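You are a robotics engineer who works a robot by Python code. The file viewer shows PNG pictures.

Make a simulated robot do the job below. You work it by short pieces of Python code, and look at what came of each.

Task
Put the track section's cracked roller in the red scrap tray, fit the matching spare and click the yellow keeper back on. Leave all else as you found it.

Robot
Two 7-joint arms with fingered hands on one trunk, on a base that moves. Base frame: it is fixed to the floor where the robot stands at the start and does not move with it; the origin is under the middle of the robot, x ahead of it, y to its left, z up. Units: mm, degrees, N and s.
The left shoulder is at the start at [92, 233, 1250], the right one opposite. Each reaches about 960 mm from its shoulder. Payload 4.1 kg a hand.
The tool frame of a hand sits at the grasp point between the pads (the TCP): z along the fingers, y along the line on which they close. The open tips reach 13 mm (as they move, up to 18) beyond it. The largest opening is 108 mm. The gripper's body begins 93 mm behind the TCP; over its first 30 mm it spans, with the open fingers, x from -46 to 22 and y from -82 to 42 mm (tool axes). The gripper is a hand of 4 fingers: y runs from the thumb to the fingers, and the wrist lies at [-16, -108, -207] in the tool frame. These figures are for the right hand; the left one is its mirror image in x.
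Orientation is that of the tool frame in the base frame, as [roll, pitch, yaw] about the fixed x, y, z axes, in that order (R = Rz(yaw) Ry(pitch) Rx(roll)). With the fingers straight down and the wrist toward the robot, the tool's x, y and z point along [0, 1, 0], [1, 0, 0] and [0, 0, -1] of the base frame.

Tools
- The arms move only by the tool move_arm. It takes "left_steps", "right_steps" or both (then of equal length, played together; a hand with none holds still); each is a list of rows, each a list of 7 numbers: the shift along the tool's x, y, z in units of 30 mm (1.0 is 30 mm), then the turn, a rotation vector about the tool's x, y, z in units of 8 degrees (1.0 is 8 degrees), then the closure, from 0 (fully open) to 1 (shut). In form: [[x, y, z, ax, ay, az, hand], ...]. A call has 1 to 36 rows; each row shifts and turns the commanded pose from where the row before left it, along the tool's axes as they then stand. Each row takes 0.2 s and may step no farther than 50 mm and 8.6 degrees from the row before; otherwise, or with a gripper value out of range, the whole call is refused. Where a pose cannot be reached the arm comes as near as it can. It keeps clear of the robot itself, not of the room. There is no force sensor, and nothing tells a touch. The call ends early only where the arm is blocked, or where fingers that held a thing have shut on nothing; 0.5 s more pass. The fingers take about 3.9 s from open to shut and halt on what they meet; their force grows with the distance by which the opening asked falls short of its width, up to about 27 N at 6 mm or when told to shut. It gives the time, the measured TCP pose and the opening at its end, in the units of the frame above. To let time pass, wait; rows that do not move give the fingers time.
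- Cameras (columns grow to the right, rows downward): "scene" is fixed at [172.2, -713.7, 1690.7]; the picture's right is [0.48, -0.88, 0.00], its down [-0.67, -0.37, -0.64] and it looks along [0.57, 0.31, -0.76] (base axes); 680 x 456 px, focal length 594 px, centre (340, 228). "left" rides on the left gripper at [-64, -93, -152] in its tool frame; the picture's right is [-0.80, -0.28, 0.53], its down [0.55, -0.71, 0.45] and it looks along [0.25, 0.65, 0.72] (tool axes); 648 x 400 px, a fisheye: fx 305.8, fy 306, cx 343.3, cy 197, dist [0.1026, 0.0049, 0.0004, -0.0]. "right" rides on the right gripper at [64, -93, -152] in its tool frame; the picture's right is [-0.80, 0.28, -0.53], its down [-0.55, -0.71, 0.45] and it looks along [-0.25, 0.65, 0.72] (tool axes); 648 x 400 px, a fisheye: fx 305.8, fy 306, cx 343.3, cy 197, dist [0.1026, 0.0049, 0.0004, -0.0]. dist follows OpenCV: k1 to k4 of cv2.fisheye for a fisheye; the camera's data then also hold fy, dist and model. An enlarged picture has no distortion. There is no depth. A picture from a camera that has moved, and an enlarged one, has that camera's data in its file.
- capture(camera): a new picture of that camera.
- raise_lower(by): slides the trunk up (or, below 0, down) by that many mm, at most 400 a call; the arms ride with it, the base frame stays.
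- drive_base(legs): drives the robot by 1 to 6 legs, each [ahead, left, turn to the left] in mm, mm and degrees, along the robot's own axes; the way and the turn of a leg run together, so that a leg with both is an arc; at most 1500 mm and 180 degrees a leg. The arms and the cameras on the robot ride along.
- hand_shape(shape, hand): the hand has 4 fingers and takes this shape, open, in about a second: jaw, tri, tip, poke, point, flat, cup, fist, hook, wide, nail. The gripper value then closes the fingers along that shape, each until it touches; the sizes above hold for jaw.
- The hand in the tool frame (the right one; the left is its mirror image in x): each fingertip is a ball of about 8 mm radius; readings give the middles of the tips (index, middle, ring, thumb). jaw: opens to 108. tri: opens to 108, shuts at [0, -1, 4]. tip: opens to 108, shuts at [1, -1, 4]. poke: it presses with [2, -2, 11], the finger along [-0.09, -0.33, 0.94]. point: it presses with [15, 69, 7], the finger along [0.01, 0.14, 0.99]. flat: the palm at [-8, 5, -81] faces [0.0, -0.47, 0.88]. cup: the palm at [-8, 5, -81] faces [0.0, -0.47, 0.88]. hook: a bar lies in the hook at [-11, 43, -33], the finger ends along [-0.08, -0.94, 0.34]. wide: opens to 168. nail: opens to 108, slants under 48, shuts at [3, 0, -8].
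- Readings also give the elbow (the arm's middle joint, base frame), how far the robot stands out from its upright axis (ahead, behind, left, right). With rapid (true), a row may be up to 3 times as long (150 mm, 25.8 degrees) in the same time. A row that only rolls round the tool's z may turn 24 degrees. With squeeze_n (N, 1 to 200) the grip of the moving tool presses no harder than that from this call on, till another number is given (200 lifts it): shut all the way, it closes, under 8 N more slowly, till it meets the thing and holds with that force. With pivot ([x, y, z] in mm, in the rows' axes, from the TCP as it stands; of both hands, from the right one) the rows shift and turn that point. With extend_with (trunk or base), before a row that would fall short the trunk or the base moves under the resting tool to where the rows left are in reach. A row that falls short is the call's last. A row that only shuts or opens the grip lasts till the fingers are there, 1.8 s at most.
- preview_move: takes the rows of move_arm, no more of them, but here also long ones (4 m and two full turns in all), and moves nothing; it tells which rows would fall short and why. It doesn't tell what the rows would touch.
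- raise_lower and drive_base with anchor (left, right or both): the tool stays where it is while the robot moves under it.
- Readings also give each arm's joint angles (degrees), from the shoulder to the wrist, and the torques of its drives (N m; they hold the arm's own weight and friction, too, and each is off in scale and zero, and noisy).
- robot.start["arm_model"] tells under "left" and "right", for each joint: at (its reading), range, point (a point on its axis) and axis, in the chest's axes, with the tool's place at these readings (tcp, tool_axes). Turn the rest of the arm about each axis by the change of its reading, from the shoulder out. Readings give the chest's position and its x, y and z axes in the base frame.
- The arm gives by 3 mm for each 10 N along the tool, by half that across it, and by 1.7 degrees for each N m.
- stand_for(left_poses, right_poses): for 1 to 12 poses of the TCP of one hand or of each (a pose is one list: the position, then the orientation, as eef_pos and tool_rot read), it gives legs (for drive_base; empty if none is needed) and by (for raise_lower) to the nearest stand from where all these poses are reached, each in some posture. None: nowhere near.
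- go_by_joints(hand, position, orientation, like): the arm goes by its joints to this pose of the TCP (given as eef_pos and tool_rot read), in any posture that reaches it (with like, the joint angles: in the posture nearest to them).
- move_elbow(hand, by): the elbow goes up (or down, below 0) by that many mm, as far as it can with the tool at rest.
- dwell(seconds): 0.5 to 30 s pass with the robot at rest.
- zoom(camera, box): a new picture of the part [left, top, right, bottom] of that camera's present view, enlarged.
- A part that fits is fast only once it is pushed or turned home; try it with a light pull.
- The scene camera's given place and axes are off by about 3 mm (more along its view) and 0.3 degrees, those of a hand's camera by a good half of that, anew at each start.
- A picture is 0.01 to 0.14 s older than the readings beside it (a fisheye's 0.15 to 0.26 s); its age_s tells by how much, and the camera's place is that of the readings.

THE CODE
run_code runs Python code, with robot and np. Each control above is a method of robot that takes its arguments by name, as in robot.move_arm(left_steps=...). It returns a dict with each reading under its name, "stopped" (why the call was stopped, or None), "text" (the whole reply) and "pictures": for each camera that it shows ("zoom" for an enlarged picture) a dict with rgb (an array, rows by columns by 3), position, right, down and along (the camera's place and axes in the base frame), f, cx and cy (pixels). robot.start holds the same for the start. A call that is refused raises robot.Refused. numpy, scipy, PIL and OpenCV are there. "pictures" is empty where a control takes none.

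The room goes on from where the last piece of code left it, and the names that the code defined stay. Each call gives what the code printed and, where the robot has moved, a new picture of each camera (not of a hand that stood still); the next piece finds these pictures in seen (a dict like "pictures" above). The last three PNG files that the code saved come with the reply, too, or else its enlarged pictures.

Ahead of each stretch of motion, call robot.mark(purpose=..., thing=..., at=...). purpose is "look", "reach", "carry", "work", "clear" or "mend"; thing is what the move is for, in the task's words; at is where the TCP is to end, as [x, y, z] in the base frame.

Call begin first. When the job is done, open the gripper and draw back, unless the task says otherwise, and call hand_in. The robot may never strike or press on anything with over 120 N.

Request:
begin()

```text
The code runs in /workdir/runs/start0.
time: 0.0
left_eef_pos: [590.2, -23.0, 1098.6]
left_tool_rot: [-179.9, -0.1, 89.9]
left_finger_gap: 107.7
left_shape: jaw
left_fingertips: [[-9.1, 60.8, 4.0], [10.1, 61.8, 3.9], [28.0, 61.6, -0.5], [6.9, -61.1, 1.9]]
left_joint angles: [89.2, 36.6, -63.0, 101.4, -119.9, 93.5, -100.6]
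left_joint torques: [17.06, 7.98, 6.52, -1.16, -0.13, -0.03, -0.2]
left_elbow: [460.4, 326.9, 1287.8]
right_eef_pos: [330.0, -496.2, 1075.9]
right_tool_rot: [-179.8, 0.0, 89.9]
right_finger_gap: 107.8
right_shape: jaw
right_fingertips: [[8.9, 60.9, 3.4], [-10.7, 62.0, 2.9], [-28.4, 61.9, -0.8], [-7.3, -62.0, 1.9]]
right_joint angles: [34.6, 146.8, -83.8, 140.4, -2.9, 2.7, 107.5]
right_joint torques: [0.75, 10.63, 5.67, -1.95, 0.3, -0.19, 0.1]
right_elbow: [-37.1, -484.2, 1501.0]
trunk travel left (down, up): [-737.0, 203.0]
robot x, y, heading: [0.8, 0.5, 0.1]
stands out: [672.0, 289.0, 387.0, 585.0]
chest position: [4.6, -1.7, 1229.0]
chest axes: [[1.0, 0.0, -0.0028], [0.0, 1.0, 0.0016], [0.0028, -0.0016, 1.0]]
at 0 s; pictures: scene, right, left
```

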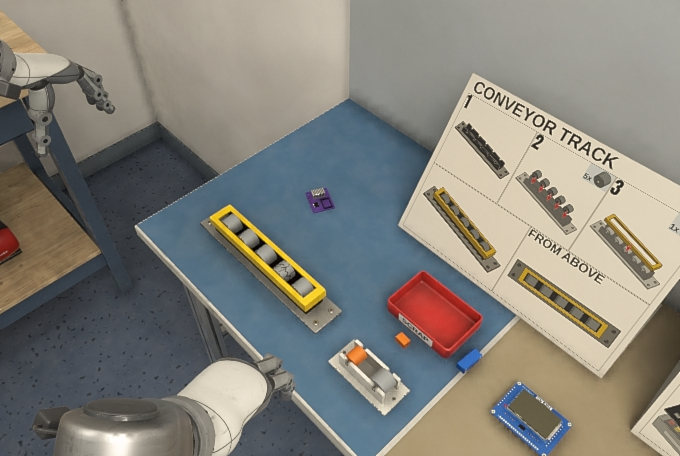

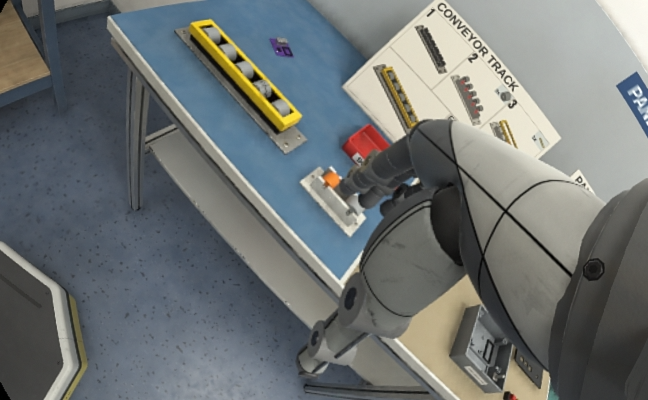

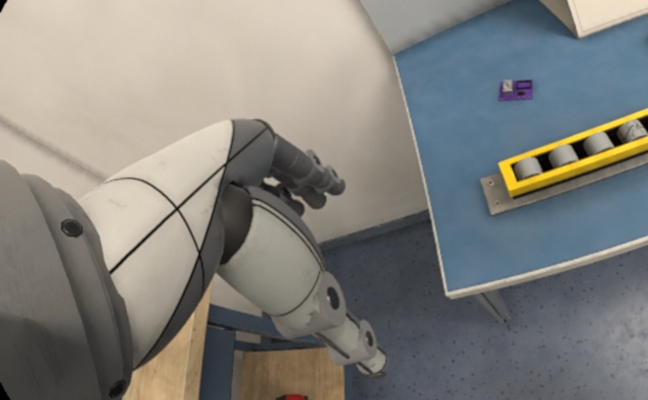

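```python
from PIL import Image
def sv(p,name): Image.fromarray(p['rgb']).save(name)
z=robot.zoom(camera='scene',box=[190,190,350,340]); sv(z['pictures']['zoom'],'a.png'); Z1=z['pictures']['zoom']
z=robot.zoom(camera='scene',box=[320,330,420,420]); sv(z['pictures']['zoom'],'b.png'); Z2=z['pictures']['zoom']
z=robot.zoom(camera='scene',box=[390,60,680,380]); sv(z['pictures']['zoom'],'c.png')
print({k:v for k,v in Z1.items() if k!='rgb'},Z1['rgb'].shape)
print(robot.start.keys())
print(robot.start['arm_model'])
for c,p in robot.start['pictures'].items(): print(c,{k:v for k,v in p.items() if k!='rgb'})
```

```text
{'position': array([ 172.2, -713.7, 1690.7]), 'right': array([ 0.479 , -0.8778,  0.    ]), 'down': array([-0.6714, -0.3664, -0.6442]), 'along': array([ 0.5654,  0.3086, -0.7649]), 'f': 1807.4, 'cx': 552.8, 'cy': 115.5, 'age_s': 0.094} (456, 680, 3)
dict_keys(['stopped', 'text', 'time', 'left_eef_pos', 'left_tool_rot', 'left_finger_gap', 'left_shape', 'left_fingertips', 'left_joint angles', 'left_joint torques', 'left_elbow', 'right_eef_pos', 'right_tool_rot', 'right_finger_gap', 'right_shape', 'right_fingertips', 'right_joint angles', 'right_joint torques', 'right_elbow', 'trunk travel left (down, up)', 'robot x, y, heading', 'stands out', 'chest position', 'chest axes', 'pictures', 'arm_model'])
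{'left': {'at': [89.19, 36.61, -63.0, 101.39, -119.94, 93.52, -100.65], 'range': [[-66.0, 170.0], [-23.0, 147.0], [-147.0, 147.0], [2.0, 144.0], [-164.0, 164.0], [-115.0, 115.0], [-172.0, 172.0]], 'point': [[66.6, 167.6, 0.2], [88.3, 234.9, 20.7], [196.6, 271.8, 30.7], [458.8, 328.5, 60.0], [501.4, 229.1, 81.0], [475.1, -3.2, 78.8], [508.4, -3.3, 35.0]], 'axis': [[0.0008, -0.9558, -0.294], [0.0116, -0.294, 0.9557], [-0.9428, -0.3217, -0.0875], [0.141, -0.1467, -0.9791], [-0.1099, 0.9805, -0.1627], [0.7822, 0.1864, 0.5945], [-0.6053, 0.0016, 0.796]], 'slides': [False, False, False, False, False, False, False], 'tcp': [584.2, -19.8, -127.6], 'tool_axes': [[-0.0003, 1.0, -0.0022], [1.0, 0.0003, 0.0044], [0.0044, -0.0022, -1.0]]}, 'right': {'at': [34.61, 146.77, -83.8, 140.43, -2.88, 2.66, 107.46], 'range': [[-66.0, 170.0], [-23.0, 147.0], [-147.0, 147.0], [2.0, 144.0], [-164.0, 164.0], [-115.0, 115.0], [-172.0, 172.0]], 'point': [[66.6, -163.7, 0.7], [78.9, -236.2, 4.6], [37.1, -302.8, 88.3], [-43.8, -482.7, 272.4], [26.6, -518.0, 195.3], [214.1, -508.6, 56.1], [247.4, -508.7, 12.3]], 'axis': [[-0.0008, -0.9549, 0.297], [-0.8216, -0.1687, -0.5446], [-0.3639, -0.5802, 0.7287], [0.7694, 0.2537, 0.5863], [0.615, -0.0458, -0.7872], [0.7597, 0.302, 0.5759], [0.6045, -0.0015, -0.7966]], 'slides': [False, False, False, False, False, False, False], 'tcp': [323.0, -492.9, -150.6], 'tool_axes': [[-0.0007, 1.0, -0.0024], [1.0, 0.0007, 0.0033], [0.0033, -0.0024, -1.0]]}}
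scene {'position': array([ 172.2, -713.7, 1690.7]), 'right': array([ 0.479 , -0.8778,  0.    ]), 'down': array([-0.6714, -0.3664, -0.6442]), 'along': array([ 0.5654,  0.3086, -0.7649]), 'f': 594.5, 'cx': 340.0, 'cy': 228.0, 'age_s': 0.094}
right {'position': array([ 236.3, -432. , 1228.8]), 'right': array([ 0.2843, -0.7969,  0.533 ]), 'down': array([-0.7058, -0.5502, -0.4462]), 'along': array([ 0.6488, -0.2493, -0.719 ]), 'f': 305.8, 'cx': 343.3, 'cy': 197.0, 'fy': 306.0, 'dist': array([ 0.1026,  0.0049,  0.0004, -0.    ]), 'model': 'fisheye', 'age_s': 0.16}
left {'position': array([ 499.1,  -88.1, 1250.4]), 'right': array([-0.2829, -0.7966, -0.5343]), 'down': array([-0.7058,  0.55  , -0.4464]), 'along': array([ 0.6495,  0.2508, -0.7179]), 'f': 305.8, 'cx': 343.3, 'cy': 197.0, 'fy': 306.0, 'dist': array([ 0.1026,  0.0049,  0.0004, -0.    ]), 'model': 'fisheye', 'age_s': 0.214}
at 0 s; pictures: a.png, b.png, c.png
```

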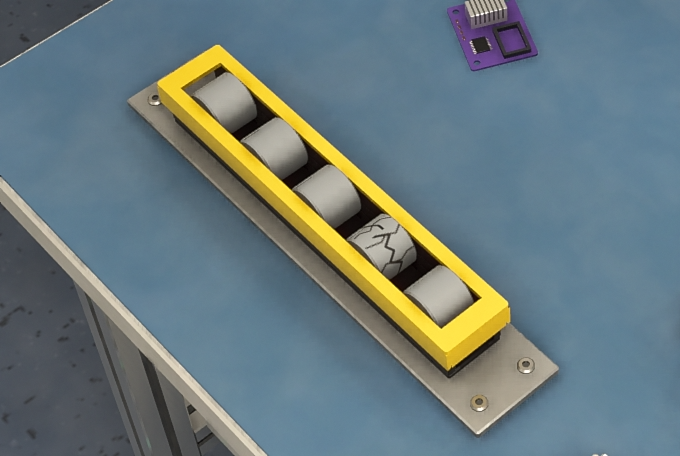

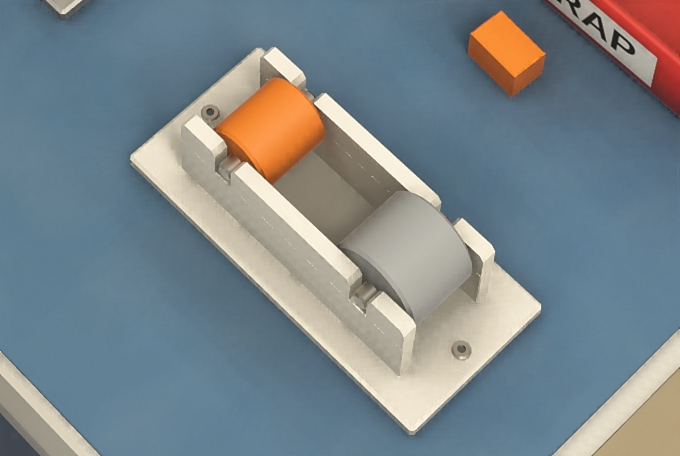

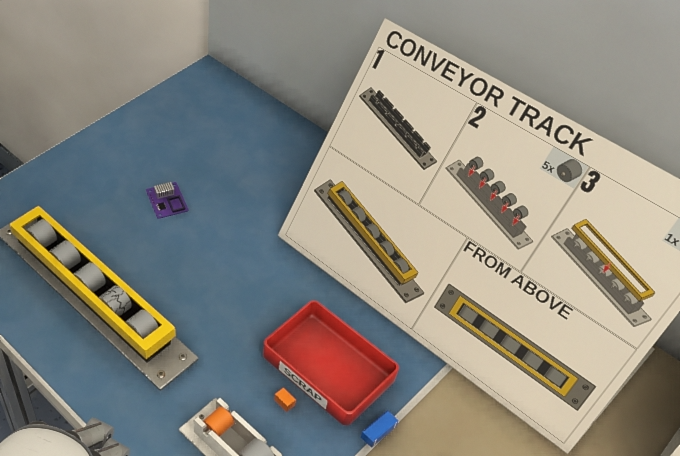

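```python
def zm(cam,box,name):
    z=robot.zoom(camera=cam,box=box); p=z['pictures']['zoom']; sv(p,name); return p
A=zm('scene',[445,110,525,185],'a.png')
B=zm('scene',[505,160,615,240],'b.png')
C=zm('scene',[580,205,680,300],'c.png')
```

```text
at 0 s; pictures: a.png, b.png, c.png
```

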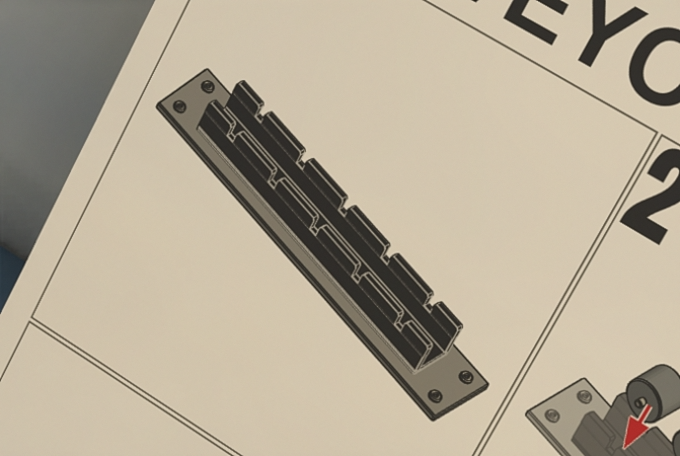

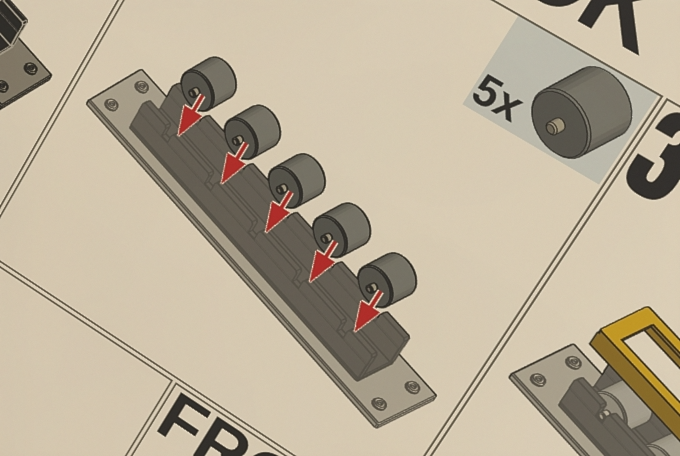

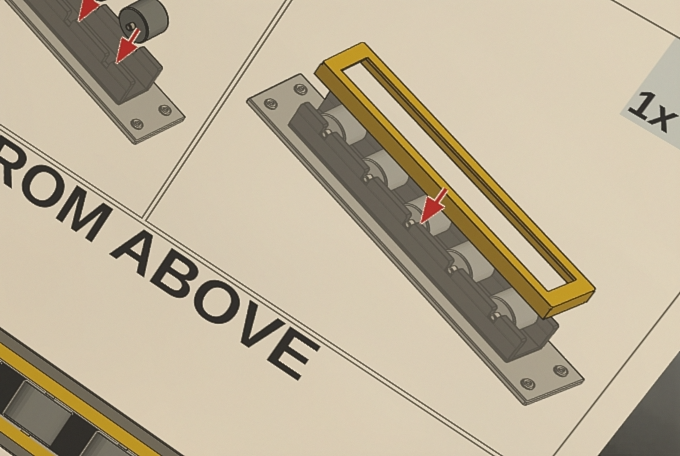

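```python
S1=zm('scene',[255,255,355,340],'a.png')
S2=zm('scene',[190,195,290,270],'b.png')
L1=zm('left',[470,90,648,230],'c.png')
```

```text
at 0 s; pictures: a.png, b.png, c.png
```

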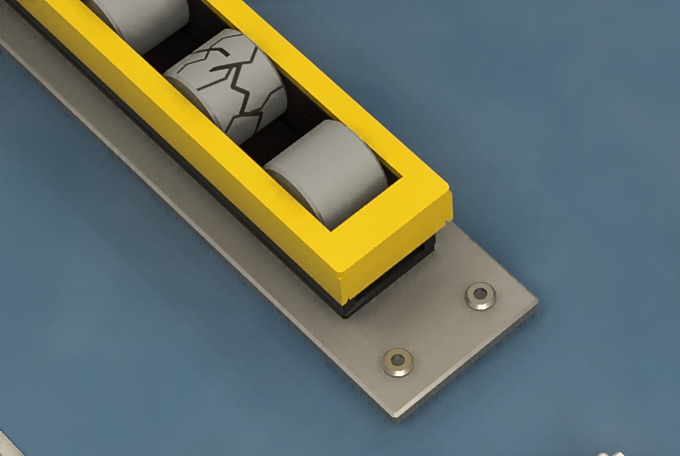

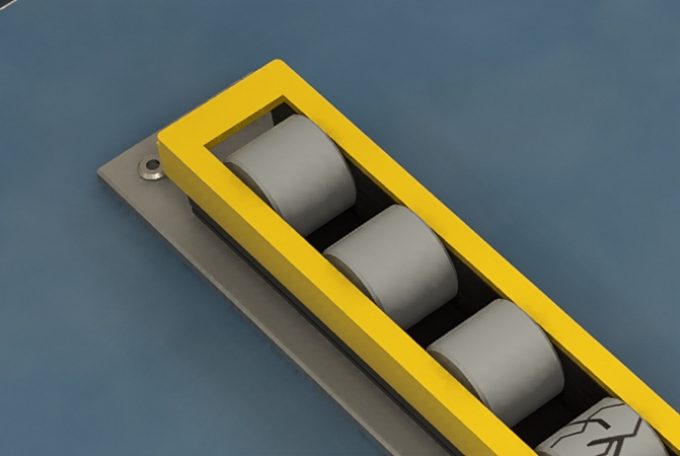

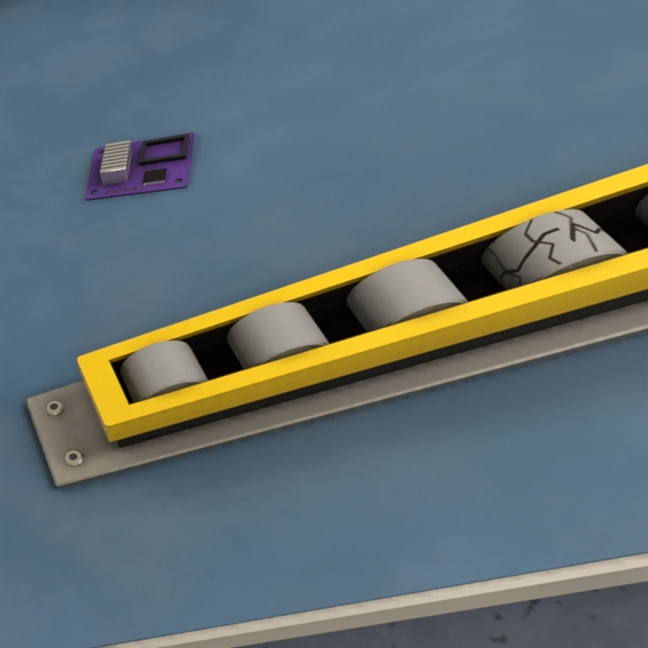

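```python
R1=zm('right',[160,10,320,160],'a.png')
R2=zm('right',[240,80,320,160],'b.png')
R3=zm('right',[290,155,380,245],'c.png')
```

```text
at 0 s; pictures: a.png, b.png, c.png
```

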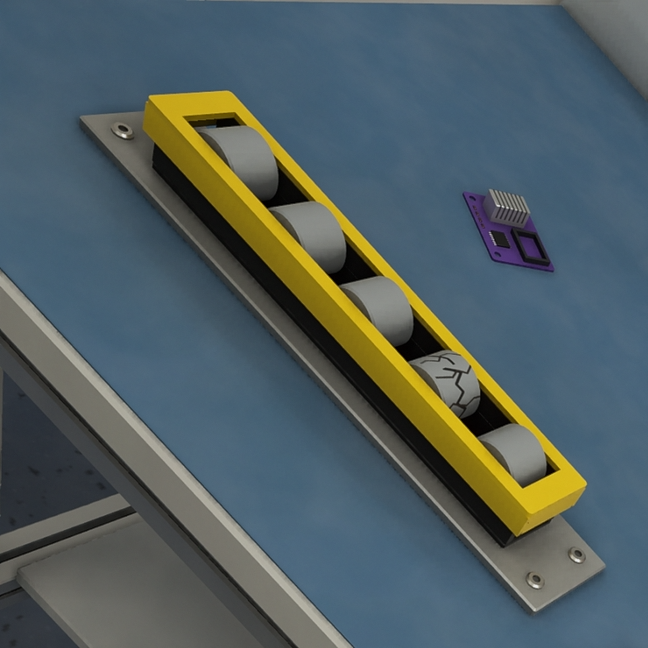

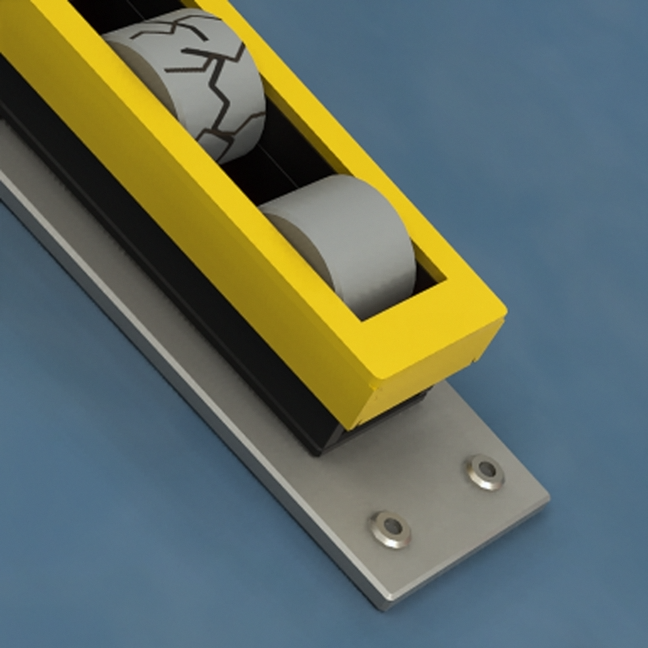

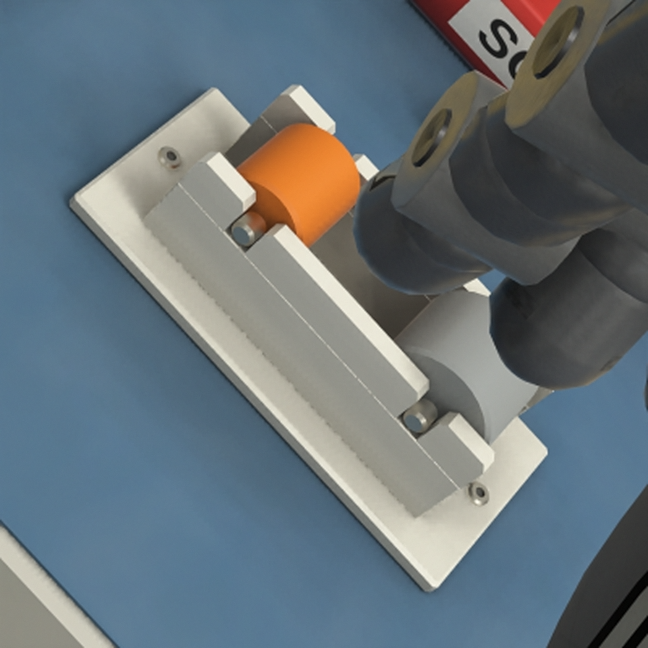

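```python
import cv2
from scipy.spatial.transform import Rotation as Ro
np.set_printoptions(precision=2,suppress=True)
def ray(p,uv):
    u,v=uv
    if p.get('model')=='fisheye':
        K=np.array([[p['f'],0,p['cx']],[0,p['fy'],p['cy']],[0,0,1]])
        x,y=cv2.fisheye.undistortPoints(np.array([[[u,v]]],float),K,np.array(p['dist'],float))[0,0]
    else:
        x=(u-p['cx'])/p['f']; y=(v-p['cy'])/p.get('fy',p['f'])
    d=x*np.array(p['right'])+y*np.array(p['down'])+np.array(p['along'])
    return np.array(p['position'],float),d/np.linalg.norm(d)
def tri(*obs):
    A=np.zeros((3,3));b=np.zeros(3);rs=[]
    for p,uv in obs:
        o,d=ray(p,uv);M=np.eye(3)-np.outer(d,d);A+=M;b+=M@o;rs.append((o,M))
    X=np.linalg.solve(A,b)
    return X,np.array([np.linalg.norm(M@(X-o)) for o,M in rs])
def onz(p,uv,z):
    o,d=ray(p,uv);return o+d*(z-o[2])/d[2]
def proj(p,X):
    X=np.atleast_2d(X)-np.array(p['position'])
    c=np.stack([X@np.array(p['right']),X@np.array(p['down']),X@np.array(p['along'])],1)
    if p.get('model')=='fisheye':
        r=np.hypot(c[:,0],c[:,1]);th=np.arctan2(r,c[:,2]);k=p['dist']
        td=th*(1+k[0]*th**2+k[1]*th**4+k[2]*th**6+k[3]*th**8)
        return np.stack([p['cx']+p['f']*td*c[:,0]/r,p['cy']+p['fy']*td*c[:,1]/r],1)
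    return np.stack([p['cx']+p['f']*c[:,0]/c[:,2],p['cy']+p.get('fy',p['f'])*c[:,1]/c[:,2]],1)
print({k:v for k,v in R2.items() if k!='rgb'})
for n,o in dict(
 in_ll=[(S1,(331,231)),(R2,(361,322))],in_hl=[(S1,(403,177)),(R2,(447,278))],
 out_ll=[(S1,(341,273)),(R2,(378,380))],out_hl=[(S1,(449,185)),(R2,(507,312))],
 bot_ll=[(S1,(343,305)),(R2,(347,431))],
 ch_ll=[(S1,(345,319)),(R2,(317,457))],
 sc_ll=[(S1,(397,360)),(R2,(392,527))],sc_hl=[(S1,(481,294)),(R2,(487,469))],
 pl_ll=[(S1,(396,415)),(R2,(389,599))],pl_hl=[(S1,(538,299)),(R2,(550,496))],
 in_lh=[(S2,(204,147)),(R1,(182,116)),(L1,(129,404))],in_hh=[(S2,(285,95)),(R1,(246,113)),(L1,(109,361))],
 out_lh=[(S2,(158,136)),(R1,(149,96)),(L1,(107,428))],out_hh=[(S2,(279,59)),(R1,(232,91)),(L1,(78,356))],
 sc_lh=[(S2,(152,165)),(R1,(122,129)),(L1,(73,457))],
 rack_s1=[(Z2,(211,111)),(R3,(170,156))],rack_s2=[(Z2,(462,348)),(R3,(479,493))],
 rack_c1=[(Z2,(131,158)),(R3,(72,200))],rack_c2=[(Z2,(413,431)),(R3,(432,587))],rack_c3=[(Z2,(541,306)),(R3,(548,450))],
 ).items():
    print(n,*tri(*o))
```

```text
{'position': array([ 236.3, -432. , 1228.8]), 'right': array([ 0.28, -0.8 ,  0.53]), 'down': array([-0.71, -0.55, -0.45]), 'along': array([ 0.65, -0.25, -0.72]), 'f': 2269.8, 'cx': 818.7, 'cy': 923.6, 'age_s': 0.16}
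in_ll [ 610.46 -406.04  886.58] [2.11 2.11]
in_hl [ 637.67 -415.03  887.1 ] [2.51 2.51]
out_ll [ 599.72 -415.89  885.74] [2.23 2.23]
out_hl [ 641.75 -429.17  886.58] [1.9 1.9]
bot_ll [ 599.26 -416.08  868.66] [2.15 2.15]
ch_ll [ 603.65 -413.39  852.36] [2.08 2.08]
sc_ll [ 598.22 -435.12  853.45] [2.03 2.03]
sc_hl [ 631.19 -445.68  853.31] [2.37 2.37]
pl_ll [ 583.64 -443.21  849.34] [1.93 1.93]
pl_hl [ 639.49 -461.28  850.47] [2.19 2.19]
in_lh [ 681.05 -183.61  886.61] [2.9  2.73 0.34]
in_hh [ 709.81 -193.68  886.88] [2.39 3.43 2.37]
out_lh [ 677.4  -168.97  886.36] [2.89 2.71 1.11]
out_hh [ 720.22 -182.93  887.08] [2.85 2.6  0.34]
sc_lh [ 687.98 -152.44  853.17] [2.61 2.53 0.11]
rack_s1 [ 574.92 -501.44  850.61] [2.09 2.09]
rack_s2 [ 541.91 -603.4   851.3 ] [2. 2.]
rack_c1 [ 550.4  -486.78  847.07] [1.82 1.82]
rack_c2 [ 513.93 -601.32  847.77] [2.14 2.14]
rack_c3 [ 565.9  -617.97  850.11] [2.39 2.39]
at 0 s; pictures: none, as the robot has not moved
```

```python
L2=zm('left',[480,135,560,215],'a.png')
L3=zm('left',[570,100,648,178],'b.png')
R4=zm('right',[170,15,250,95],'c.png')
```

```text
at 0 s; pictures: a.png, b.png, c.png
```

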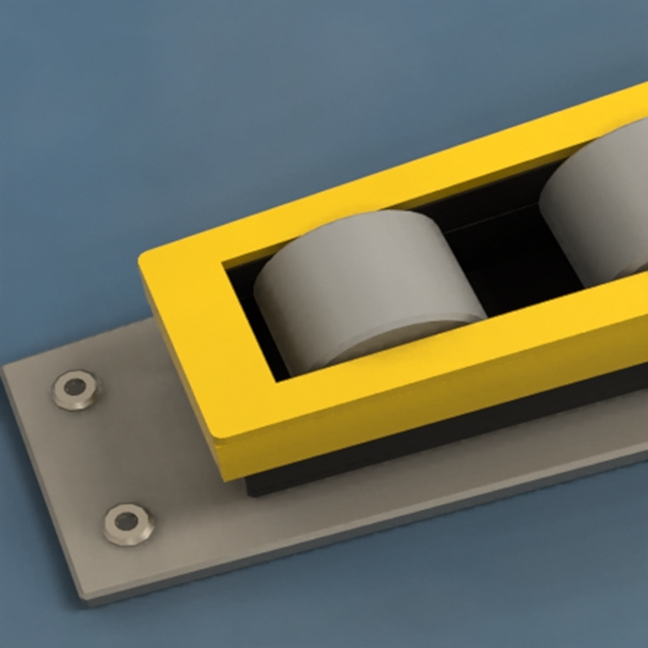

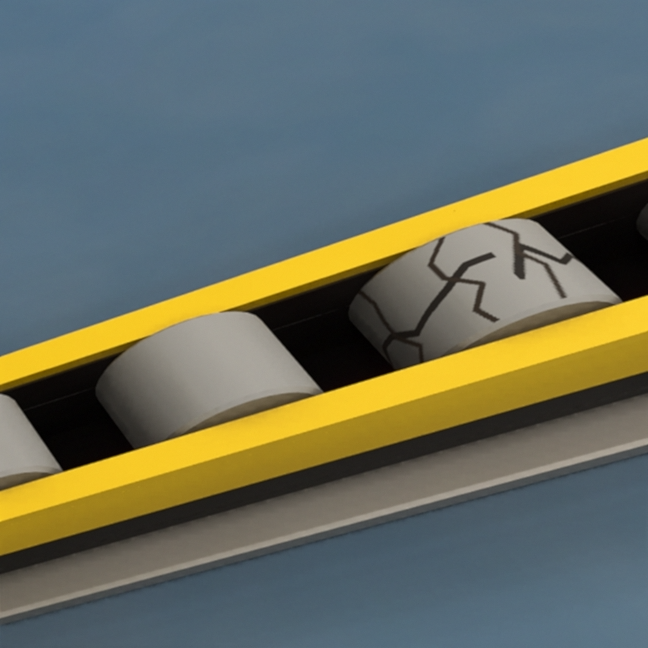

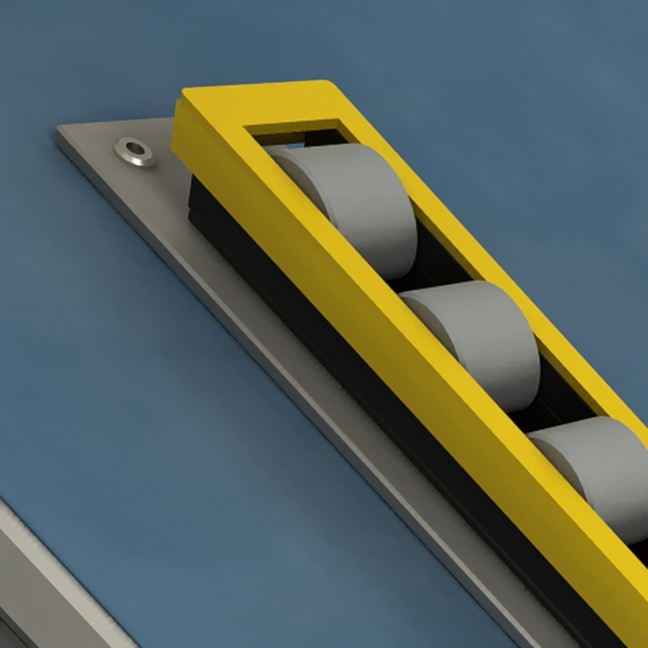

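```python
from scipy.optimize import least_squares
for p in (Z1,Z2,S1,S2): p['cam']='scene'
for p in (R1,R2,R3,R4): p['cam']='right'
for p in (L1,L2,L3): p['cam']='left'
def zm(cam,box,name=None):
    z=robot.zoom(camera=cam,box=box); p=z['pictures']['zoom']; p['cam']=cam
    if name: sv(p,name)
    return p
CORR={c:np.zeros(6) for c in ('scene','left','right')}
def cor(p,C=None):
    c=(C or CORR)[p['cam']]
    M=np.stack([p['right'],p['down'],p['along']],1)
    q=dict(p); q['position']=np.array(p['position'])+M@c[:3]
    M2=M@Ro.from_rotvec(np.radians(c[3:])).as_matrix()
    q['right'],q['down'],q['along']=M2.T
    return q
OBS=dict(
 in_ll=[(S1,(331,231)),(R2,(361,322))],in_hl=[(S1,(403,177)),(R2,(447,278))],
 bot_ll=[(S1,(343,305)),(R2,(347,431))],
 sc_ll=[(S1,(397,360)),(R2,(392,527))],sc_hl=[(S1,(481,294)),(R2,(487,469))],
 pl_ll=[(S1,(396,415)),(R2,(389,599))],
 in_lh=[(S2,(204,147)),(R4,(243,126)),(L2,(276,382))],in_hh=[(S2,(285,95)),(R4,(338,119)),(L2,(222,262))],
 sc_lh=[(S2,(152,164)),(R4,(135,149)),(L2,(127,522))],
 crack=[(S1,(231,87)),(R2,(211,85)),(L3,(516,235))][:2],
 rack_s1=[(Z2,(211,111)),(R3,(170,156))],rack_s2=[(Z2,(462,348)),(R3,(479,493))],
 rack_c2=[(Z2,(413,431)),(R3,(432,587))])
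def BA(OBS,level=[['in_ll','in_hl','in_lh','in_hh'],['sc_ll','sc_hl','sc_lh'],['rack_s1','rack_s2']]):
    names=list(OBS); X0=np.array([tri(*OBS[n])[0] for n in names]); cams=['scene','left','right']
    def res(x):
        C={c:x[6*i:6*i+6] for i,c in enumerate(cams)}; X=x[18:].reshape(-1,3); r=[]
        for n,Xi in zip(names,X):
            for p,uv in OBS[n]:
                q=cor(p,C); dist=np.linalg.norm(Xi-q['position'])
                r+=list((proj(q,Xi)[0]-uv)/q['f']*dist/0.35)
        for g in level:
            zs=np.array([X[names.index(n),2] for n in g]); r+=list((zs-zs.mean())/0.05)
        r+=list(C['scene']/np.array([2,2,4,.2,.2,.2]))
        for c in ('left','right'): r+=list(C[c]/np.array([1.1,1.1,2,.11,.11,.11]))
        return np.array(r)
    s=least_squares(res,np.r_[np.zeros(18),X0.ravel()])
    cov=np.linalg.inv(s.jac.T@s.jac); sd=np.sqrt(np.diag(cov))[18:].reshape(-1,3)
    for i,c in enumerate(cams): CORR[c]=s.x[6*i:6*i+6]
    P=dict(zip(names,s.x[18:].reshape(-1,3)))
    print('cost',s.cost,CORR)
    for n,d in zip(names,sd): print(n,P[n],d)
    return P
P=BA(OBS)
Ck=(P['in_ll']+P['in_hl']+P['in_lh']+P['in_hh'])/4
U=(P['in_lh']+P['in_hh']-P['in_ll']-P['in_hl']);U[2]=0;print(np.linalg.norm(U)/2);U/=np.linalg.norm(U);V=np.array([U[1],-U[0],0]);Zv=np.array([0,0,1.])
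print(Ck,U,np.degrees(np.arctan2(U[1],U[0])))
def T(u,v,z): return np.array([Ck[0],Ck[1],0])+u*U+v*V+z*Zv
def iT(X): return np.array([(X-Ck)@U,(X-Ck)@V,X[2]])
for n in P: print(n,iT(P[n]))
def tr(*o): return tri(*[(cor(p),uv) for p,uv in o])
for n,o in dict(out_ll=[(S1,(341,273)),(R2,(378,380))],out_hl=[(S1,(449,185)),(R2,(507,312))],out_lh=[(S2,(158,136)),(R4,(182,89)),(L2,(215,439))],out_hh=[(S2,(279,59)),(R4,(329,80)),(L2,(137,255))],
  bot_lh=[(R4,(171,148)),(L2,(224,482))],ch_lh=[(R4,(188,218)),(L2,(251,497))],ch_ll=[(S1,(345,319)),(R2,(317,457))],pl_lh=[(S2,(97,171)),(R4,(57,126)),(L2,(84,597))],pl_bot=[(S1,(396,423)),(R2,(385,612))]).items():
    X,e=tr(*o);print(n,iT(X),e)
```

```text
cost 5.844856380782694 {'scene': array([-0.22, -1.02, -0.62,  0.13, -0.17, -0.25]), 'left': array([ 0.09, -0.03, -0.43,  0.01,  0.01,  0.  ]), 'right': array([-0.15,  0.19,  0.59, -0.05,  0.  ,  0.08])}
in_ll [ 609.58 -405.    888.79] [1.73 1.11 2.3 ]
in_hl [ 637.19 -413.78  888.79] [1.83 1.14 2.3 ]
bot_ll [ 598.27 -415.06  871.16] [1.86 1.15 2.55]
sc_ll [ 597.28 -434.03  855.99] [1.77 1.17 2.49]
sc_hl [ 630.1  -444.51  855.99] [1.89 1.21 2.49]
pl_ll [ 582.59 -442.15  852.14] [1.84 1.2  2.65]
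in_lh [ 679.85 -183.02  888.79] [1.89 1.2  2.3 ]
in_hh [ 707.62 -191.76  888.79] [2.  1.2 2.3]
sc_lh [ 686.6  -152.3   855.99] [1.97 1.23 2.49]
crack [ 637.97 -351.89  892.58] [1.95 1.11 2.45]
rack_s1 [ 574.   -500.14  853.38] [1.77 1.32 2.53]
rack_s2 [ 541.66 -601.8   853.38] [1.73 1.63 2.53]
rack_c2 [ 513.63 -599.74  850.05] [1.68 1.62 2.59]
232.87981834030856
[ 658.56 -298.39  888.79] [0.3  0.95 0.  ] 72.4161721368836
in_ll [-116.43  -14.49  888.79]
in_hl [-116.45   14.49  888.79]
bot_ll [-129.43  -22.23  871.16]
sc_ll [-147.82  -17.44  855.99]
sc_hl [-147.89   17.01  855.99]
pl_ll [-160.    -28.99  852.14]
in_lh [116.41 -14.56 888.79]
in_hh [116.47  14.56 888.79]
sc_lh [147.73 -17.4  855.99]
crack [-57.22  -3.47 892.58]
rack_s1 [-217.87  -19.65  853.38]
rack_s2 [-324.55  -19.78  853.38]
rack_c2 [-331.06  -47.12  850.05]
out_ll [-129.09  -21.86  888.04] [0.07 0.07]
out_hl [-128.87   22.24  888.7 ] [0.44 0.44]
out_lh [129.18 -22.16 888.77] [0.25 0.29 0.17]
out_hh [129.46  22.26 888.74] [0.2  0.17 0.07]
bot_lh [129.62 -22.73 871.93] [0.1 0.1]
ch_lh [125.23 -18.71 854.28] [0.03 0.03]
ch_ll [-125.62  -19.03  855.07] [0.08 0.08]
pl_lh [159.97 -30.01 853.12] [0.18 0.09 0.17]
pl_bot [-161.11  -30.08  849.59] [0.37 0.37]
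at 0 s; pictures: none, as the robot has not moved
```

```python
def cyl_pts(c,ax,R,W,n=72):
    ax=ax/np.linalg.norm(ax); e1=np.cross(ax,[0,0,1.]); e1/=np.linalg.norm(e1); e2=np.cross(ax,e1)
    t=np.linspace(0,2*np.pi,n,endpoint=False)
    circ=R*(np.outer(np.cos(t),e1)+np.outer(np.sin(t),e2))
    return c+ax*W/2+circ, c-ax*W/2+circ
def draw(p,polys,name,col=(0,255,0),closed=True,docor=True,img=None):
    im=np.ascontiguousarray(p['rgb'].copy()) if img is None else img; q=cor(p) if docor else p
    for X in polys:
        uv=proj(q,np.array(X)); cv2.polylines(im,[np.round(uv*16).astype(np.int32)],closed,col,1,cv2.LINE_AA,4)
    if name: Image.fromarray(im).save(name)
    return im
def sil_res(p,c,ax,R,W,pts):
    q=cor(p); a,b=cyl_pts(c,ax,R,W,180); h=cv2.convexHull(proj(q,np.r_[a,b]).astype(np.float32))
    s=np.linalg.norm(c-q['position'])/q['f']
    return [cv2.pointPolygonTest(h,(float(u),float(v)),True)*s for u,v in pts]
sil=[(L2,2,[(254,290),(270,340),(283,372),(270,259),(320,224),(385,210),(440,230),(465,277),(484,312)]),
 (L2,1,[(540,205),(560,245),(580,282),(560,168),(610,133)]),
 (L3,0,[(96,388),(115,421),(130,445),(120,355),(170,326),(225,312),(270,330),(315,383)]),
 (L3,-1,[(349,312),(370,343),(390,367),(375,278),(440,239),(510,219),(560,243),(610,290)]),
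 (R4,2,[(320,146),(385,160),(411,200),(417,240),(405,276)]),
 (R4,1,[(440,286),(505,292),(532,330),(540,370),(525,407)]),
 (R2,-2,[(300,188),(365,182),(400,220),(416,270)]),
 (S1,-2,[(295,142),(345,126),(375,157)]),
 (S2,1,[(360,229),(420,217),(448,253),(457,285),(430,315)]),
 (S2,0,[(465,321),(525,311),(555,348),(564,382),(535,412)])]
def res(x):
    u0,pit,z,R,W,v0=x; r=[]
    for p,k,pts in sil: r+=sil_res(p,T(u0+k*pit,v0,z),V,R,W,pts)
    r.append(v0/0.3*0.2)
    return np.array(r)
s=least_squares(res,[0,47,876,17,26,0.01],diff_step=None,x_scale=1,method='trf',jac=lambda x:np.stack([(res(x+e*.05)-res(x-e*.05))/.1 for e in np.eye(6)],1))
print(s.x,np.abs(s.fun).max(),s.fun.std())
u0,pit,zr,Rr,Wr,v0=s.x
for p,n in ((L2,'a.png'),(S1,'b.png')):
    draw(p,[c for k in range(-2,3) for c in cyl_pts(T(u0+k*pit,v0,zr),V,Rr,Wr)],n)
for n,o in dict(pin=[(Z2,(358,301)),(R3,(414,422))],topc=[(Z2,(404,337)),(R3,(484,467))],topc2=[(Z2,(414,323)),(R3,(494,455))],slot1=[(Z2,(374,305)),(R3,(449,427))],slot2=[(Z2,(348,281)),(R3,(418,392))],slot3=[(Z2,(236,175)),(R3,(275,236))],slot4=[(Z2,(214,154)),(R3,(245,204))],
   end=[(Z2,(185,127)),(R3,(207,162))],end2=[(Z2,(197,115)),(R3,(220,152))],far=[(Z2,(264,57)),(R3,(289,95))],far2=[(Z2,(275,47)),(R3,(299,84))],foot=[(Z2,(401,375)),(R3,(416,517))]).items():
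    X,e=tr(*o);print(n,iT(X),e)
```

```text
[  0.25  48.23 877.21  16.14  24.92  -0.02] 0.8323653884477442 0.3016383729831544
pin [-299.39  -39.12  874.42] [0.09 0.09]
topc [-317.22  -39.08  880.47] [0.84 0.84]
topc2 [-316.78  -34.5   881.02] [0.38 0.38]
slot1 [-305.16  -38.93  881.17] [0.38 0.38]
slot2 [-294.93  -39.2   881.64] [0.47 0.47]
slot3 [-248.81  -39.48  882.  ] [0.47 0.47]
slot4 [-239.31  -39.36  881.72] [0.47 0.47]
end [-227.1   -39.66  882.16] [0.48 0.48]
end2 [-226.95  -34.48  882.11] [0.18 0.18]
far [-226.75   -6.2   881.89] [0.1 0.1]
far2 [-226.35   -1.17  881.59] [0.24 0.24]
foot [-317.41  -38.17  851.97] [0.19 0.19]
at 0 s; pictures: a.png, b.png
```

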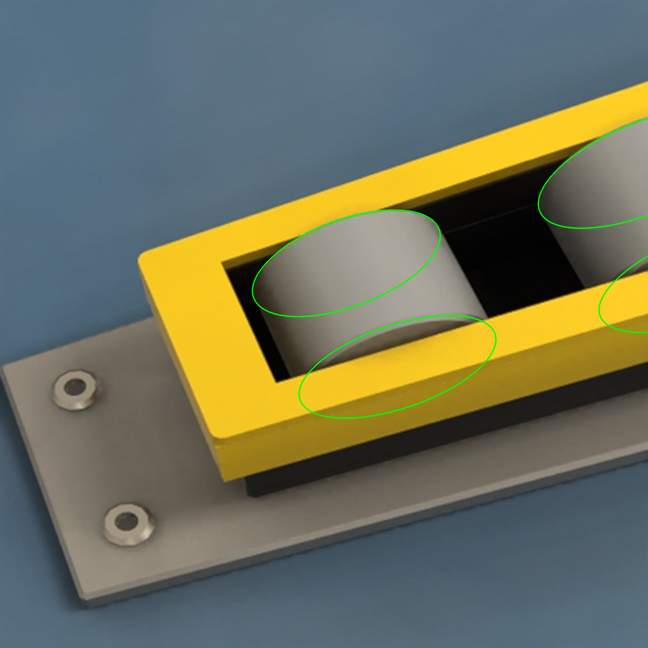

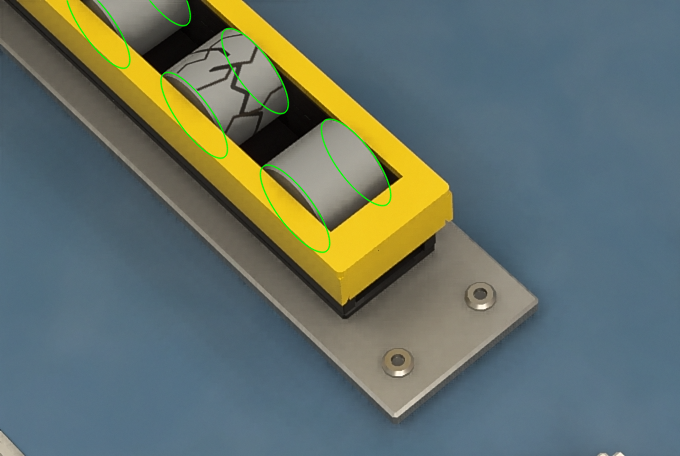

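```python
def fitcyl(sil,x0,ax=None,fixRW=None):
    ax=V if ax is None else ax
    def res(x):
        r=[]
        R,W=(x[3],x[4]) if fixRW is None else fixRW
        for p,pts in sil: r+=sil_res(p,T(*x[:3]),ax,R,W,pts)
        return np.array(r)
    n=len(x0)
    s=least_squares(res,x0,jac=lambda x:np.stack([(res(x+e*.05)-res(x-e*.05))/.1 for e in np.eye(n)],1))
    return s.x,s.fun.std()
print('grey',fitcyl([(Z2,[(345,240),(370,215),(398,192),(425,199),(455,228),(470,258),(468,280),(445,299),(420,318)]),(R3,[(400,334),(425,305),(500,432),(530,398),(465,290)])],[-300,-20,875,16,25]))
print('orange',fitcyl([(Z2,[(222,123),(245,101),(272,79),(298,88),(320,113),(325,136),(300,159),(280,178)]),(R3,[(242,165),(280,133),(305,124),(340,143),(359,175),(355,203),(330,229),(312,245)])],[-244,-20,875,13,25]))
TR=zm('scene',[380,260,495,375],'a.png')
def Rm(rpy): return Ro.from_euler('xyz',rpy,degrees=True)
yawT=np.degrees(np.arctan2(U[1],U[0]))
lp=[list(T(0,0,888))+[180,0,yawT],list(T(0,0,950))+[180,0,yawT],list(T(200,0,990))+[180,0,yawT]]
tray=onz(cor(dict(robot.start['pictures']['scene'],cam='scene')),(435,310),878);print(tray,iT(tray))
rp=[list(T(-48,0,886))+[180,0,yawT+90],list(T(-48,0,960))+[180,0,yawT+90],list(T(-300,-20,884))+[180,0,yawT+90],list(tray)+[180,0,yawT+90]]
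f=lambda L:[[float(a) for a in r] for r in L]
print(robot.stand_for(left_poses=f(lp),right_poses=f(rp))['text'])
print(robot.stand_for(left_poses=f(lp))['text'])
print(robot.stand_for(right_poses=f(rp))['text'])
```

```text
grey (array([-299.42, -336.17,  873.15,   15.85,  657.39]), np.float64(0.3347787404376518))
orange (array([-243.32, -307.65,  873.64,   11.8 ,  600.25]), np.float64(0.1617310206983951))
[ 698.2  -597.64  878.  ] [-273.29  128.2   878.  ]
legs: [[150.0, -150.0, 0.0]]
by: 0.0
legs: [[75.0, -75.0, 0.0]]
by: 0.0
legs: [[150.0, -150.0, 0.0]]
by: 0.0
at 0 s; pictures: scene, a.png
```

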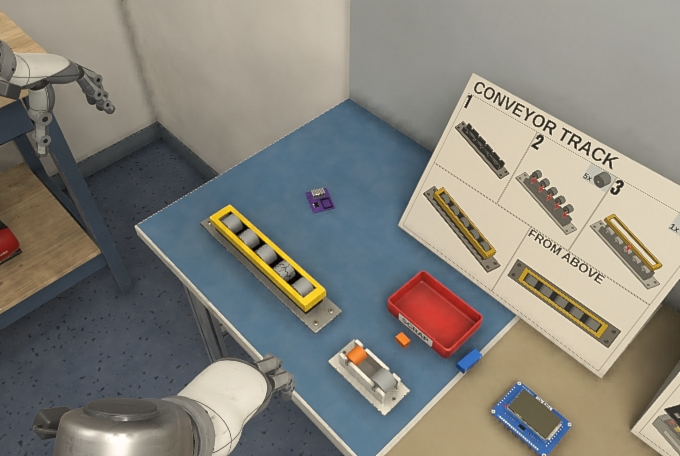

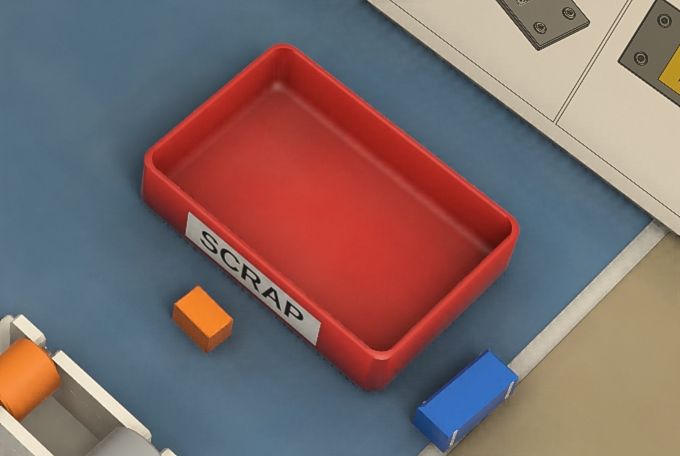

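```python
P0={c:dict(robot.start['pictures'][c],cam=c) for c in ('scene','left','right')}
pr=cor(P0['right']);ps=cor(P0['scene']);pl=cor(P0['left'])
for z in (100,200,300): print('base',z,[onz(pr,uv,z) for uv in [(0,242),(72,293),(87,362),(65,398)]])
print('legs',onz(pr,(135,210),0),onz(pr,(305,388),0),onz(pl,(505,320),0))
print('table',[onz(ps,uv,849) for uv in [(135,228),(350,98),(365,456),(380,456),(515,318)]],onz(pr,(340,281),849))
print('bench leg',onz(ps,(125,291),0),onz(pr,(57,112),0))
print('board',[iT(onz(ps,uv,849)) for uv in [(399,227),(600,377)]])
q=cor(TR)
print('tray foot',iT(onz(q,(375,391),849)),iT(onz(q,(143,200),849)))
for z in (875,880,885): print(z,[iT(onz(q,uv,z)) for uv in [(380,360),(144,156),(283,42),(521,226)]])
AM=robot.start['arm_model']
def fk(side,q,full=False):
    m=AM[side]; R=np.eye(3); t=np.zeros(3); pts=[];axs=[]
    for i in range(7):
        a=np.array(m['axis'][i]);a/=np.linalg.norm(a);p=np.array(m['point'][i])
        pts.append(R@p+t);axs.append(R@a)
        Ri=Ro.from_rotvec(a*np.radians(q[i]-m['at'][i])).as_matrix()
        t=t+R@(p-Ri@p);R=R@Ri
    X=R@np.array(m['tcp'])+t; A=R@np.array(m['tool_axes']).T
    return (X,A,np.array(pts),np.array(axs)) if full else (X,A)
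def ik(side,X,A,q0,w=0.3):
    rg=np.array(AM[side]['range']);mid=rg.mean(1);h=(rg[:,1]-rg[:,0])/2
    def r(q):
        x,a=fk(side,q); return np.r_[x-X,300*Ro.from_matrix(a@A.T).as_rotvec(),w*10*((q-mid)/h)**3,0.003*(q-q0)]
    s=least_squares(r,np.clip(q0,rg[:,0]+.1,rg[:,1]-.1),bounds=(rg[:,0],rg[:,1]))
    return s.x,np.linalg.norm(s.fun[:6])
for bx,by,hd,dz in [(150,-150,0,0),(150,-250,0,0),(150,-250,0,-60),(180,-300,0,0),(150,-250,-15,0)]:
    print(bx,by,hd,dz)
    Rb=Rm([0,0,hd]).as_matrix(); c=np.array([bx+4,by-2,1229+dz])
    for side,L in (('left',lp),('right',rp)):
        q=np.array(robot.start[side+'_joint angles'])
        for p in L:
            q,e=ik(side,Rb.T@(np.array(p[:3])-c),Rb.T@Rm(p[3:]).as_matrix(),q)
            print('  ',side,q.round(0),round(e,1),(Rb@fk(side,q,True)[2][3]+c).round(0))
```

```text
base 100 [array([266.18, 187.62, 100.  ]), array([ 275.4 , -110.21,  100.  ]), array([ 126.05, -267.33,  100.  ]), array([   2.75, -265.47,  100.  ])]
base 200 [array([263.55, 132.69, 200.  ]), array([ 271.95, -138.74,  200.  ]), array([ 135.84, -281.93,  200.  ]), array([  23.47, -280.24,  200.  ])]
base 300 [array([260.92,  77.76, 300.  ]), array([ 268.5 , -167.28,  300.  ]), array([ 145.63, -296.54,  300.  ]), array([  44.19, -295.02,  300.  ])]
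legs [662.63 -75.25   0.  ] [  372.6  -1009.89     0.  ] [668.04 -60.26   0.  ]
table [array([612.57, -35.84, 849.  ]), array([1147.47, -201.11,  849.  ]), array([ 447.27, -602.08,  849.  ]), array([ 457.44, -620.48,  849.  ]), array([ 766.4 , -714.88,  849.  ])] [ 436.19 -608.1   849.  ]
bench leg [822.77 485.01   0.  ] [808.35 496.14   0.  ]
board [array([-99.13, 234.4 , 849.  ]), array([-516.53,  236.43,  849.  ])]
tray foot [-334.35   89.53  849.  ] [-210.3    87.23  849.  ]
875 [array([-333.55,   87.96,  875.  ]), array([-206.17,   89.84,  875.  ]), array([-207.09,  175.15,  875.  ]), array([-333.81,  175.74,  875.  ])]
880 [array([-334.83,   85.35,  880.  ]), array([-208.23,   87.22,  880.  ]), array([-209.14,  172.01,  880.  ]), array([-335.08,  172.59,  880.  ])]
885 [array([-336.1 ,   82.75,  885.  ]), array([-210.29,   84.6 ,  885.  ]), array([-211.2 ,  168.87,  885.  ]), array([-336.36,  169.45,  885.  ])]
150 -150 0 0
   left [  99.   14. -100.   96. -127.   62.  -78.] 0.0 [ 619.   14. 1288.]
   left [ 105.   17.  -98.   99. -120.   63.  -81.] 0.0 [ 612.   24. 1339.]
   left [  94.   49.  -91.  112. -121.   59. -103.] 0.0 [ 582.  243. 1329.]
   right [ 67.  73. -94. 108. -70.  26. 136.] 0.0 [ 462. -699. 1242.]
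   right [ 75.  78. -94. 113. -66.  32. 139.] 0.0 [ 448. -706. 1286.]
   right [ 14.  99. -54. 106. -39.  39.  84.] 0.0 [ 263. -769. 1271.]
   right [ 41.  81. -67.  78. -44.  55.  88.] 0.0 [ 370. -745. 1201.]
150 -250 0 0
   left [  93.   29.  -99.  110. -134.   65.  -80.] 0.0 [ 624.   22. 1277.]
   left [  99.   32.  -97.  113. -126.   65.  -82.] 0.0 [ 616.   29. 1329.]
   left [  87.   65.  -87.  116. -120.   55. -115.] 0.0 [ 524.  237. 1313.]
   right [  31.   41.  -32.  108. -110.   73.  155.] 0.0 [ 440. -709.  997.]
   right [  42.   48.  -36.  112. -102.   72.  163.] 0.0 [ 479. -731. 1066.]
   right [ 28.  93. -63. 116. -59.  33. 109.] 0.0 [ 299. -866. 1246.]
   right [ 47.  78. -72.  89. -51.  45. 103.] 0.0 [ 397. -835. 1202.]
150 -250 0 -60
   left [  99.   32.  -96.  113. -127.   65.  -82.] 0.0 [ 616.   30. 1266.]
   left [ 105.   36.  -94.  114. -118.   65.  -86.] 0.0 [ 602.   40. 1313.]
   left [  93.   68.  -86.  116. -111.   57. -119.] 0.0 [ 510.  240. 1288.]
   right [  40.   47.  -36.  111. -104.   72.  162.] 0.0 [ 473. -730.  995.]
   right [ 107.   65. -121.  116.  -55.   18.  148.] 0.1 [ 512. -714. 1338.]
   right [ 31.  99. -60. 120. -55.  36. 111.] 0.0 [ 286. -865. 1227.]
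   right [ 53.  83. -73.  93. -50.  48. 107.] 0.0 [ 390. -839. 1179.]
180 -300 0 0
   left [  89.   36.  -97.  121. -139.   70.  -79.] 0.0 [ 645.   24. 1265.]
   left [  96.   39.  -95.  123. -130.   69.  -80.] 0.0 [ 637.   29. 1322.]
   left [  81.   74.  -83.  122. -120.   54. -119.] 0.0 [ 506.  233. 1306.]
   right [ 52.  52. -75. 133.  49. -52.  22.] 0.0 [ 535. -782. 1111.]
   right [ 58.  55. -68. 138.  59. -57.  24.] 0.1 [ 547. -785. 1150.]
   right [ -5.  70. -15. 144.  76. -61. -22.] 0.2 [ 259. -896. 1089.]
   right [ 27.  71. -38. 120.  90. -55. -31.] 0.0 [ 390. -884. 1127.]
150 -250 -15 0
   left [  87.   45.  -98.  123. -138.   73.  -73.] 0.0 [ 680.    8. 1270.]
   left [  94.   49.  -97.  125. -130.   73.  -75.] 0.0 [ 672.   16. 1324.]
   left [  69.   86.  -73.  127. -122.   60. -113.] 0.0 [ 542.  248. 1297.]
   right [  96.   37. -124.  102.  -28.    7.  115.] 0.0 [ 512. -682. 1308.]
   right [ 103.   41. -121.  105.  -35.   13.  125.] 0.0 [ 494. -690. 1361.]
   right [ 55.  74. -80. 107. -65.  40. 116.] 0.0 [ 279. -869. 1206.]
   right [ 61.  57. -77.  76. -57.  53. 105.] 0.0 [ 379. -818. 1168.]
at 0 s; pictures: none, as the robot has not moved
```

```python
fl=lambda X:[round(float(a),1) for a in X]
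robot.mark(purpose='reach',thing='yellow keeper',at=fl(T(0,0,886)))
r=robot.drive_base(legs=[[150,-150,0]]);print(r['text']);LAST=r
```

```text
time: 2.3
left_eef_pos: [736.9, -170.1, 1097.7]
left_tool_rot: [-179.9, -0.1, 90.0]
left_finger_gap: 107.7
left_shape: jaw
left_fingertips: [[-9.1, 60.8, 4.0], [10.1, 61.8, 3.9], [28.0, 61.6, -0.5], [6.9, -61.1, 1.9]]
left_joint angles: [89.2, 36.6, -63.0, 101.5, -119.9, 93.6, -100.6]
left_joint torques: [16.17, 7.58, 6.17, -0.3, -0.2, -0.24, -0.22]
left_elbow: [611.2, 180.4, 1287.3]
right_eef_pos: [475.7, -642.7, 1078.1]
right_tool_rot: [-179.7, -0.1, 90.0]
right_finger_gap: 107.8
right_shape: jaw
right_fingertips: [[8.9, 60.9, 3.4], [-10.7, 62.0, 2.9], [-28.4, 61.9, -0.8], [-7.3, -62.0, 1.9]]
right_joint angles: [34.5, 146.9, -83.7, 140.5, -2.8, 2.8, 107.5]
right_joint torques: [0.73, 10.44, 5.14, -2.28, 0.32, -0.26, 0.1]
right_elbow: [109.0, -630.8, 1499.7]
trunk travel left (down, up): [-737.0, 203.0]
robot x, y, heading: [144.9, -149.7, 0.3]
stands out: [671.0, 289.0, 388.0, 584.0]
chest position: [150.5, -150.6, 1228.9]
chest axes: [[1.0, 0.0013, -0.0024], [-0.0013, 1.0, 0.0012], [0.0024, -0.0012, 1.0]]
at 2 s; pictures: scene, right, left
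```

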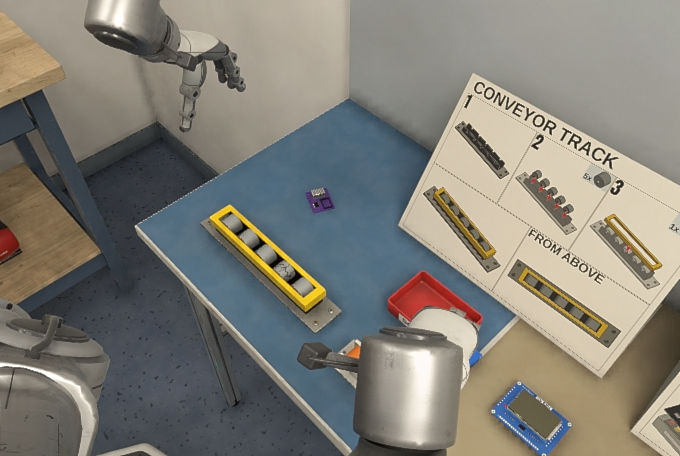

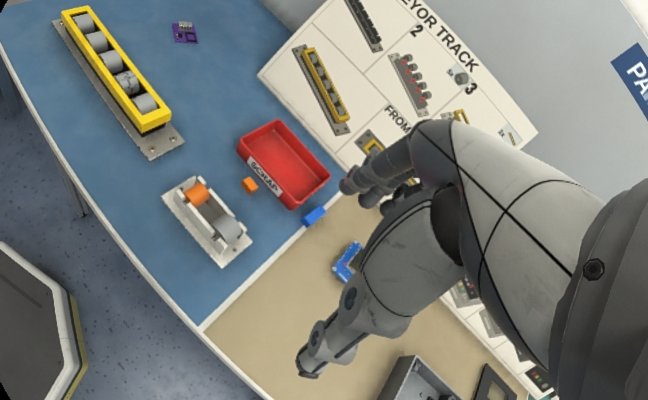

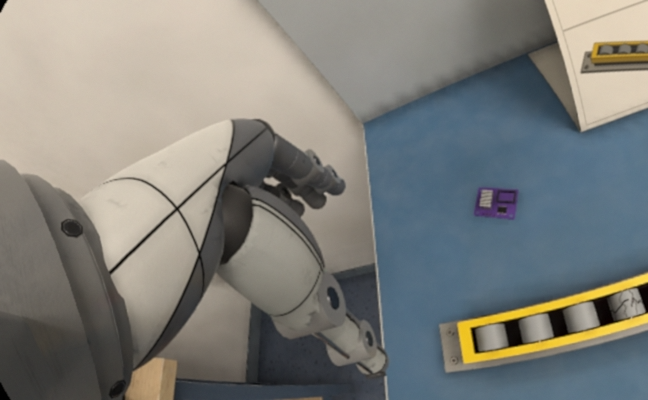

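```python
L4=zm('left',[430,285,530,385],'a.png')
R5=zm('right',[105,70,195,165],'b.png')
R6=zm('right',[155,168,260,273],'c.png')
for p in (L4,R5,R6):
    print({n:proj(cor(p),X)[0].round(1).tolist() for n,X in P.items() if (np.abs(proj(cor(p),X)[0]-324)<324).all()})
```

```text
{'in_lh': [265.9, 373.9], 'in_hh': [226.5, 219.0], 'sc_lh': [152.0, 404.0]}
{'in_ll': [336.1, 343.7], 'in_hl': [454.0, 308.5], 'bot_ll': [341.0, 442.0], 'sc_ll': [411.3, 526.8], 'sc_hl': [537.6, 476.8], 'pl_ll': [399.5, 590.3], 'crack': [207.7, 132.6]}
{'rack_s1': [216.7, 144.7], 'rack_s2': [527.7, 474.4], 'rack_c2': [452.7, 575.6]}
at 2 s; pictures: a.png, b.png, c.png
```

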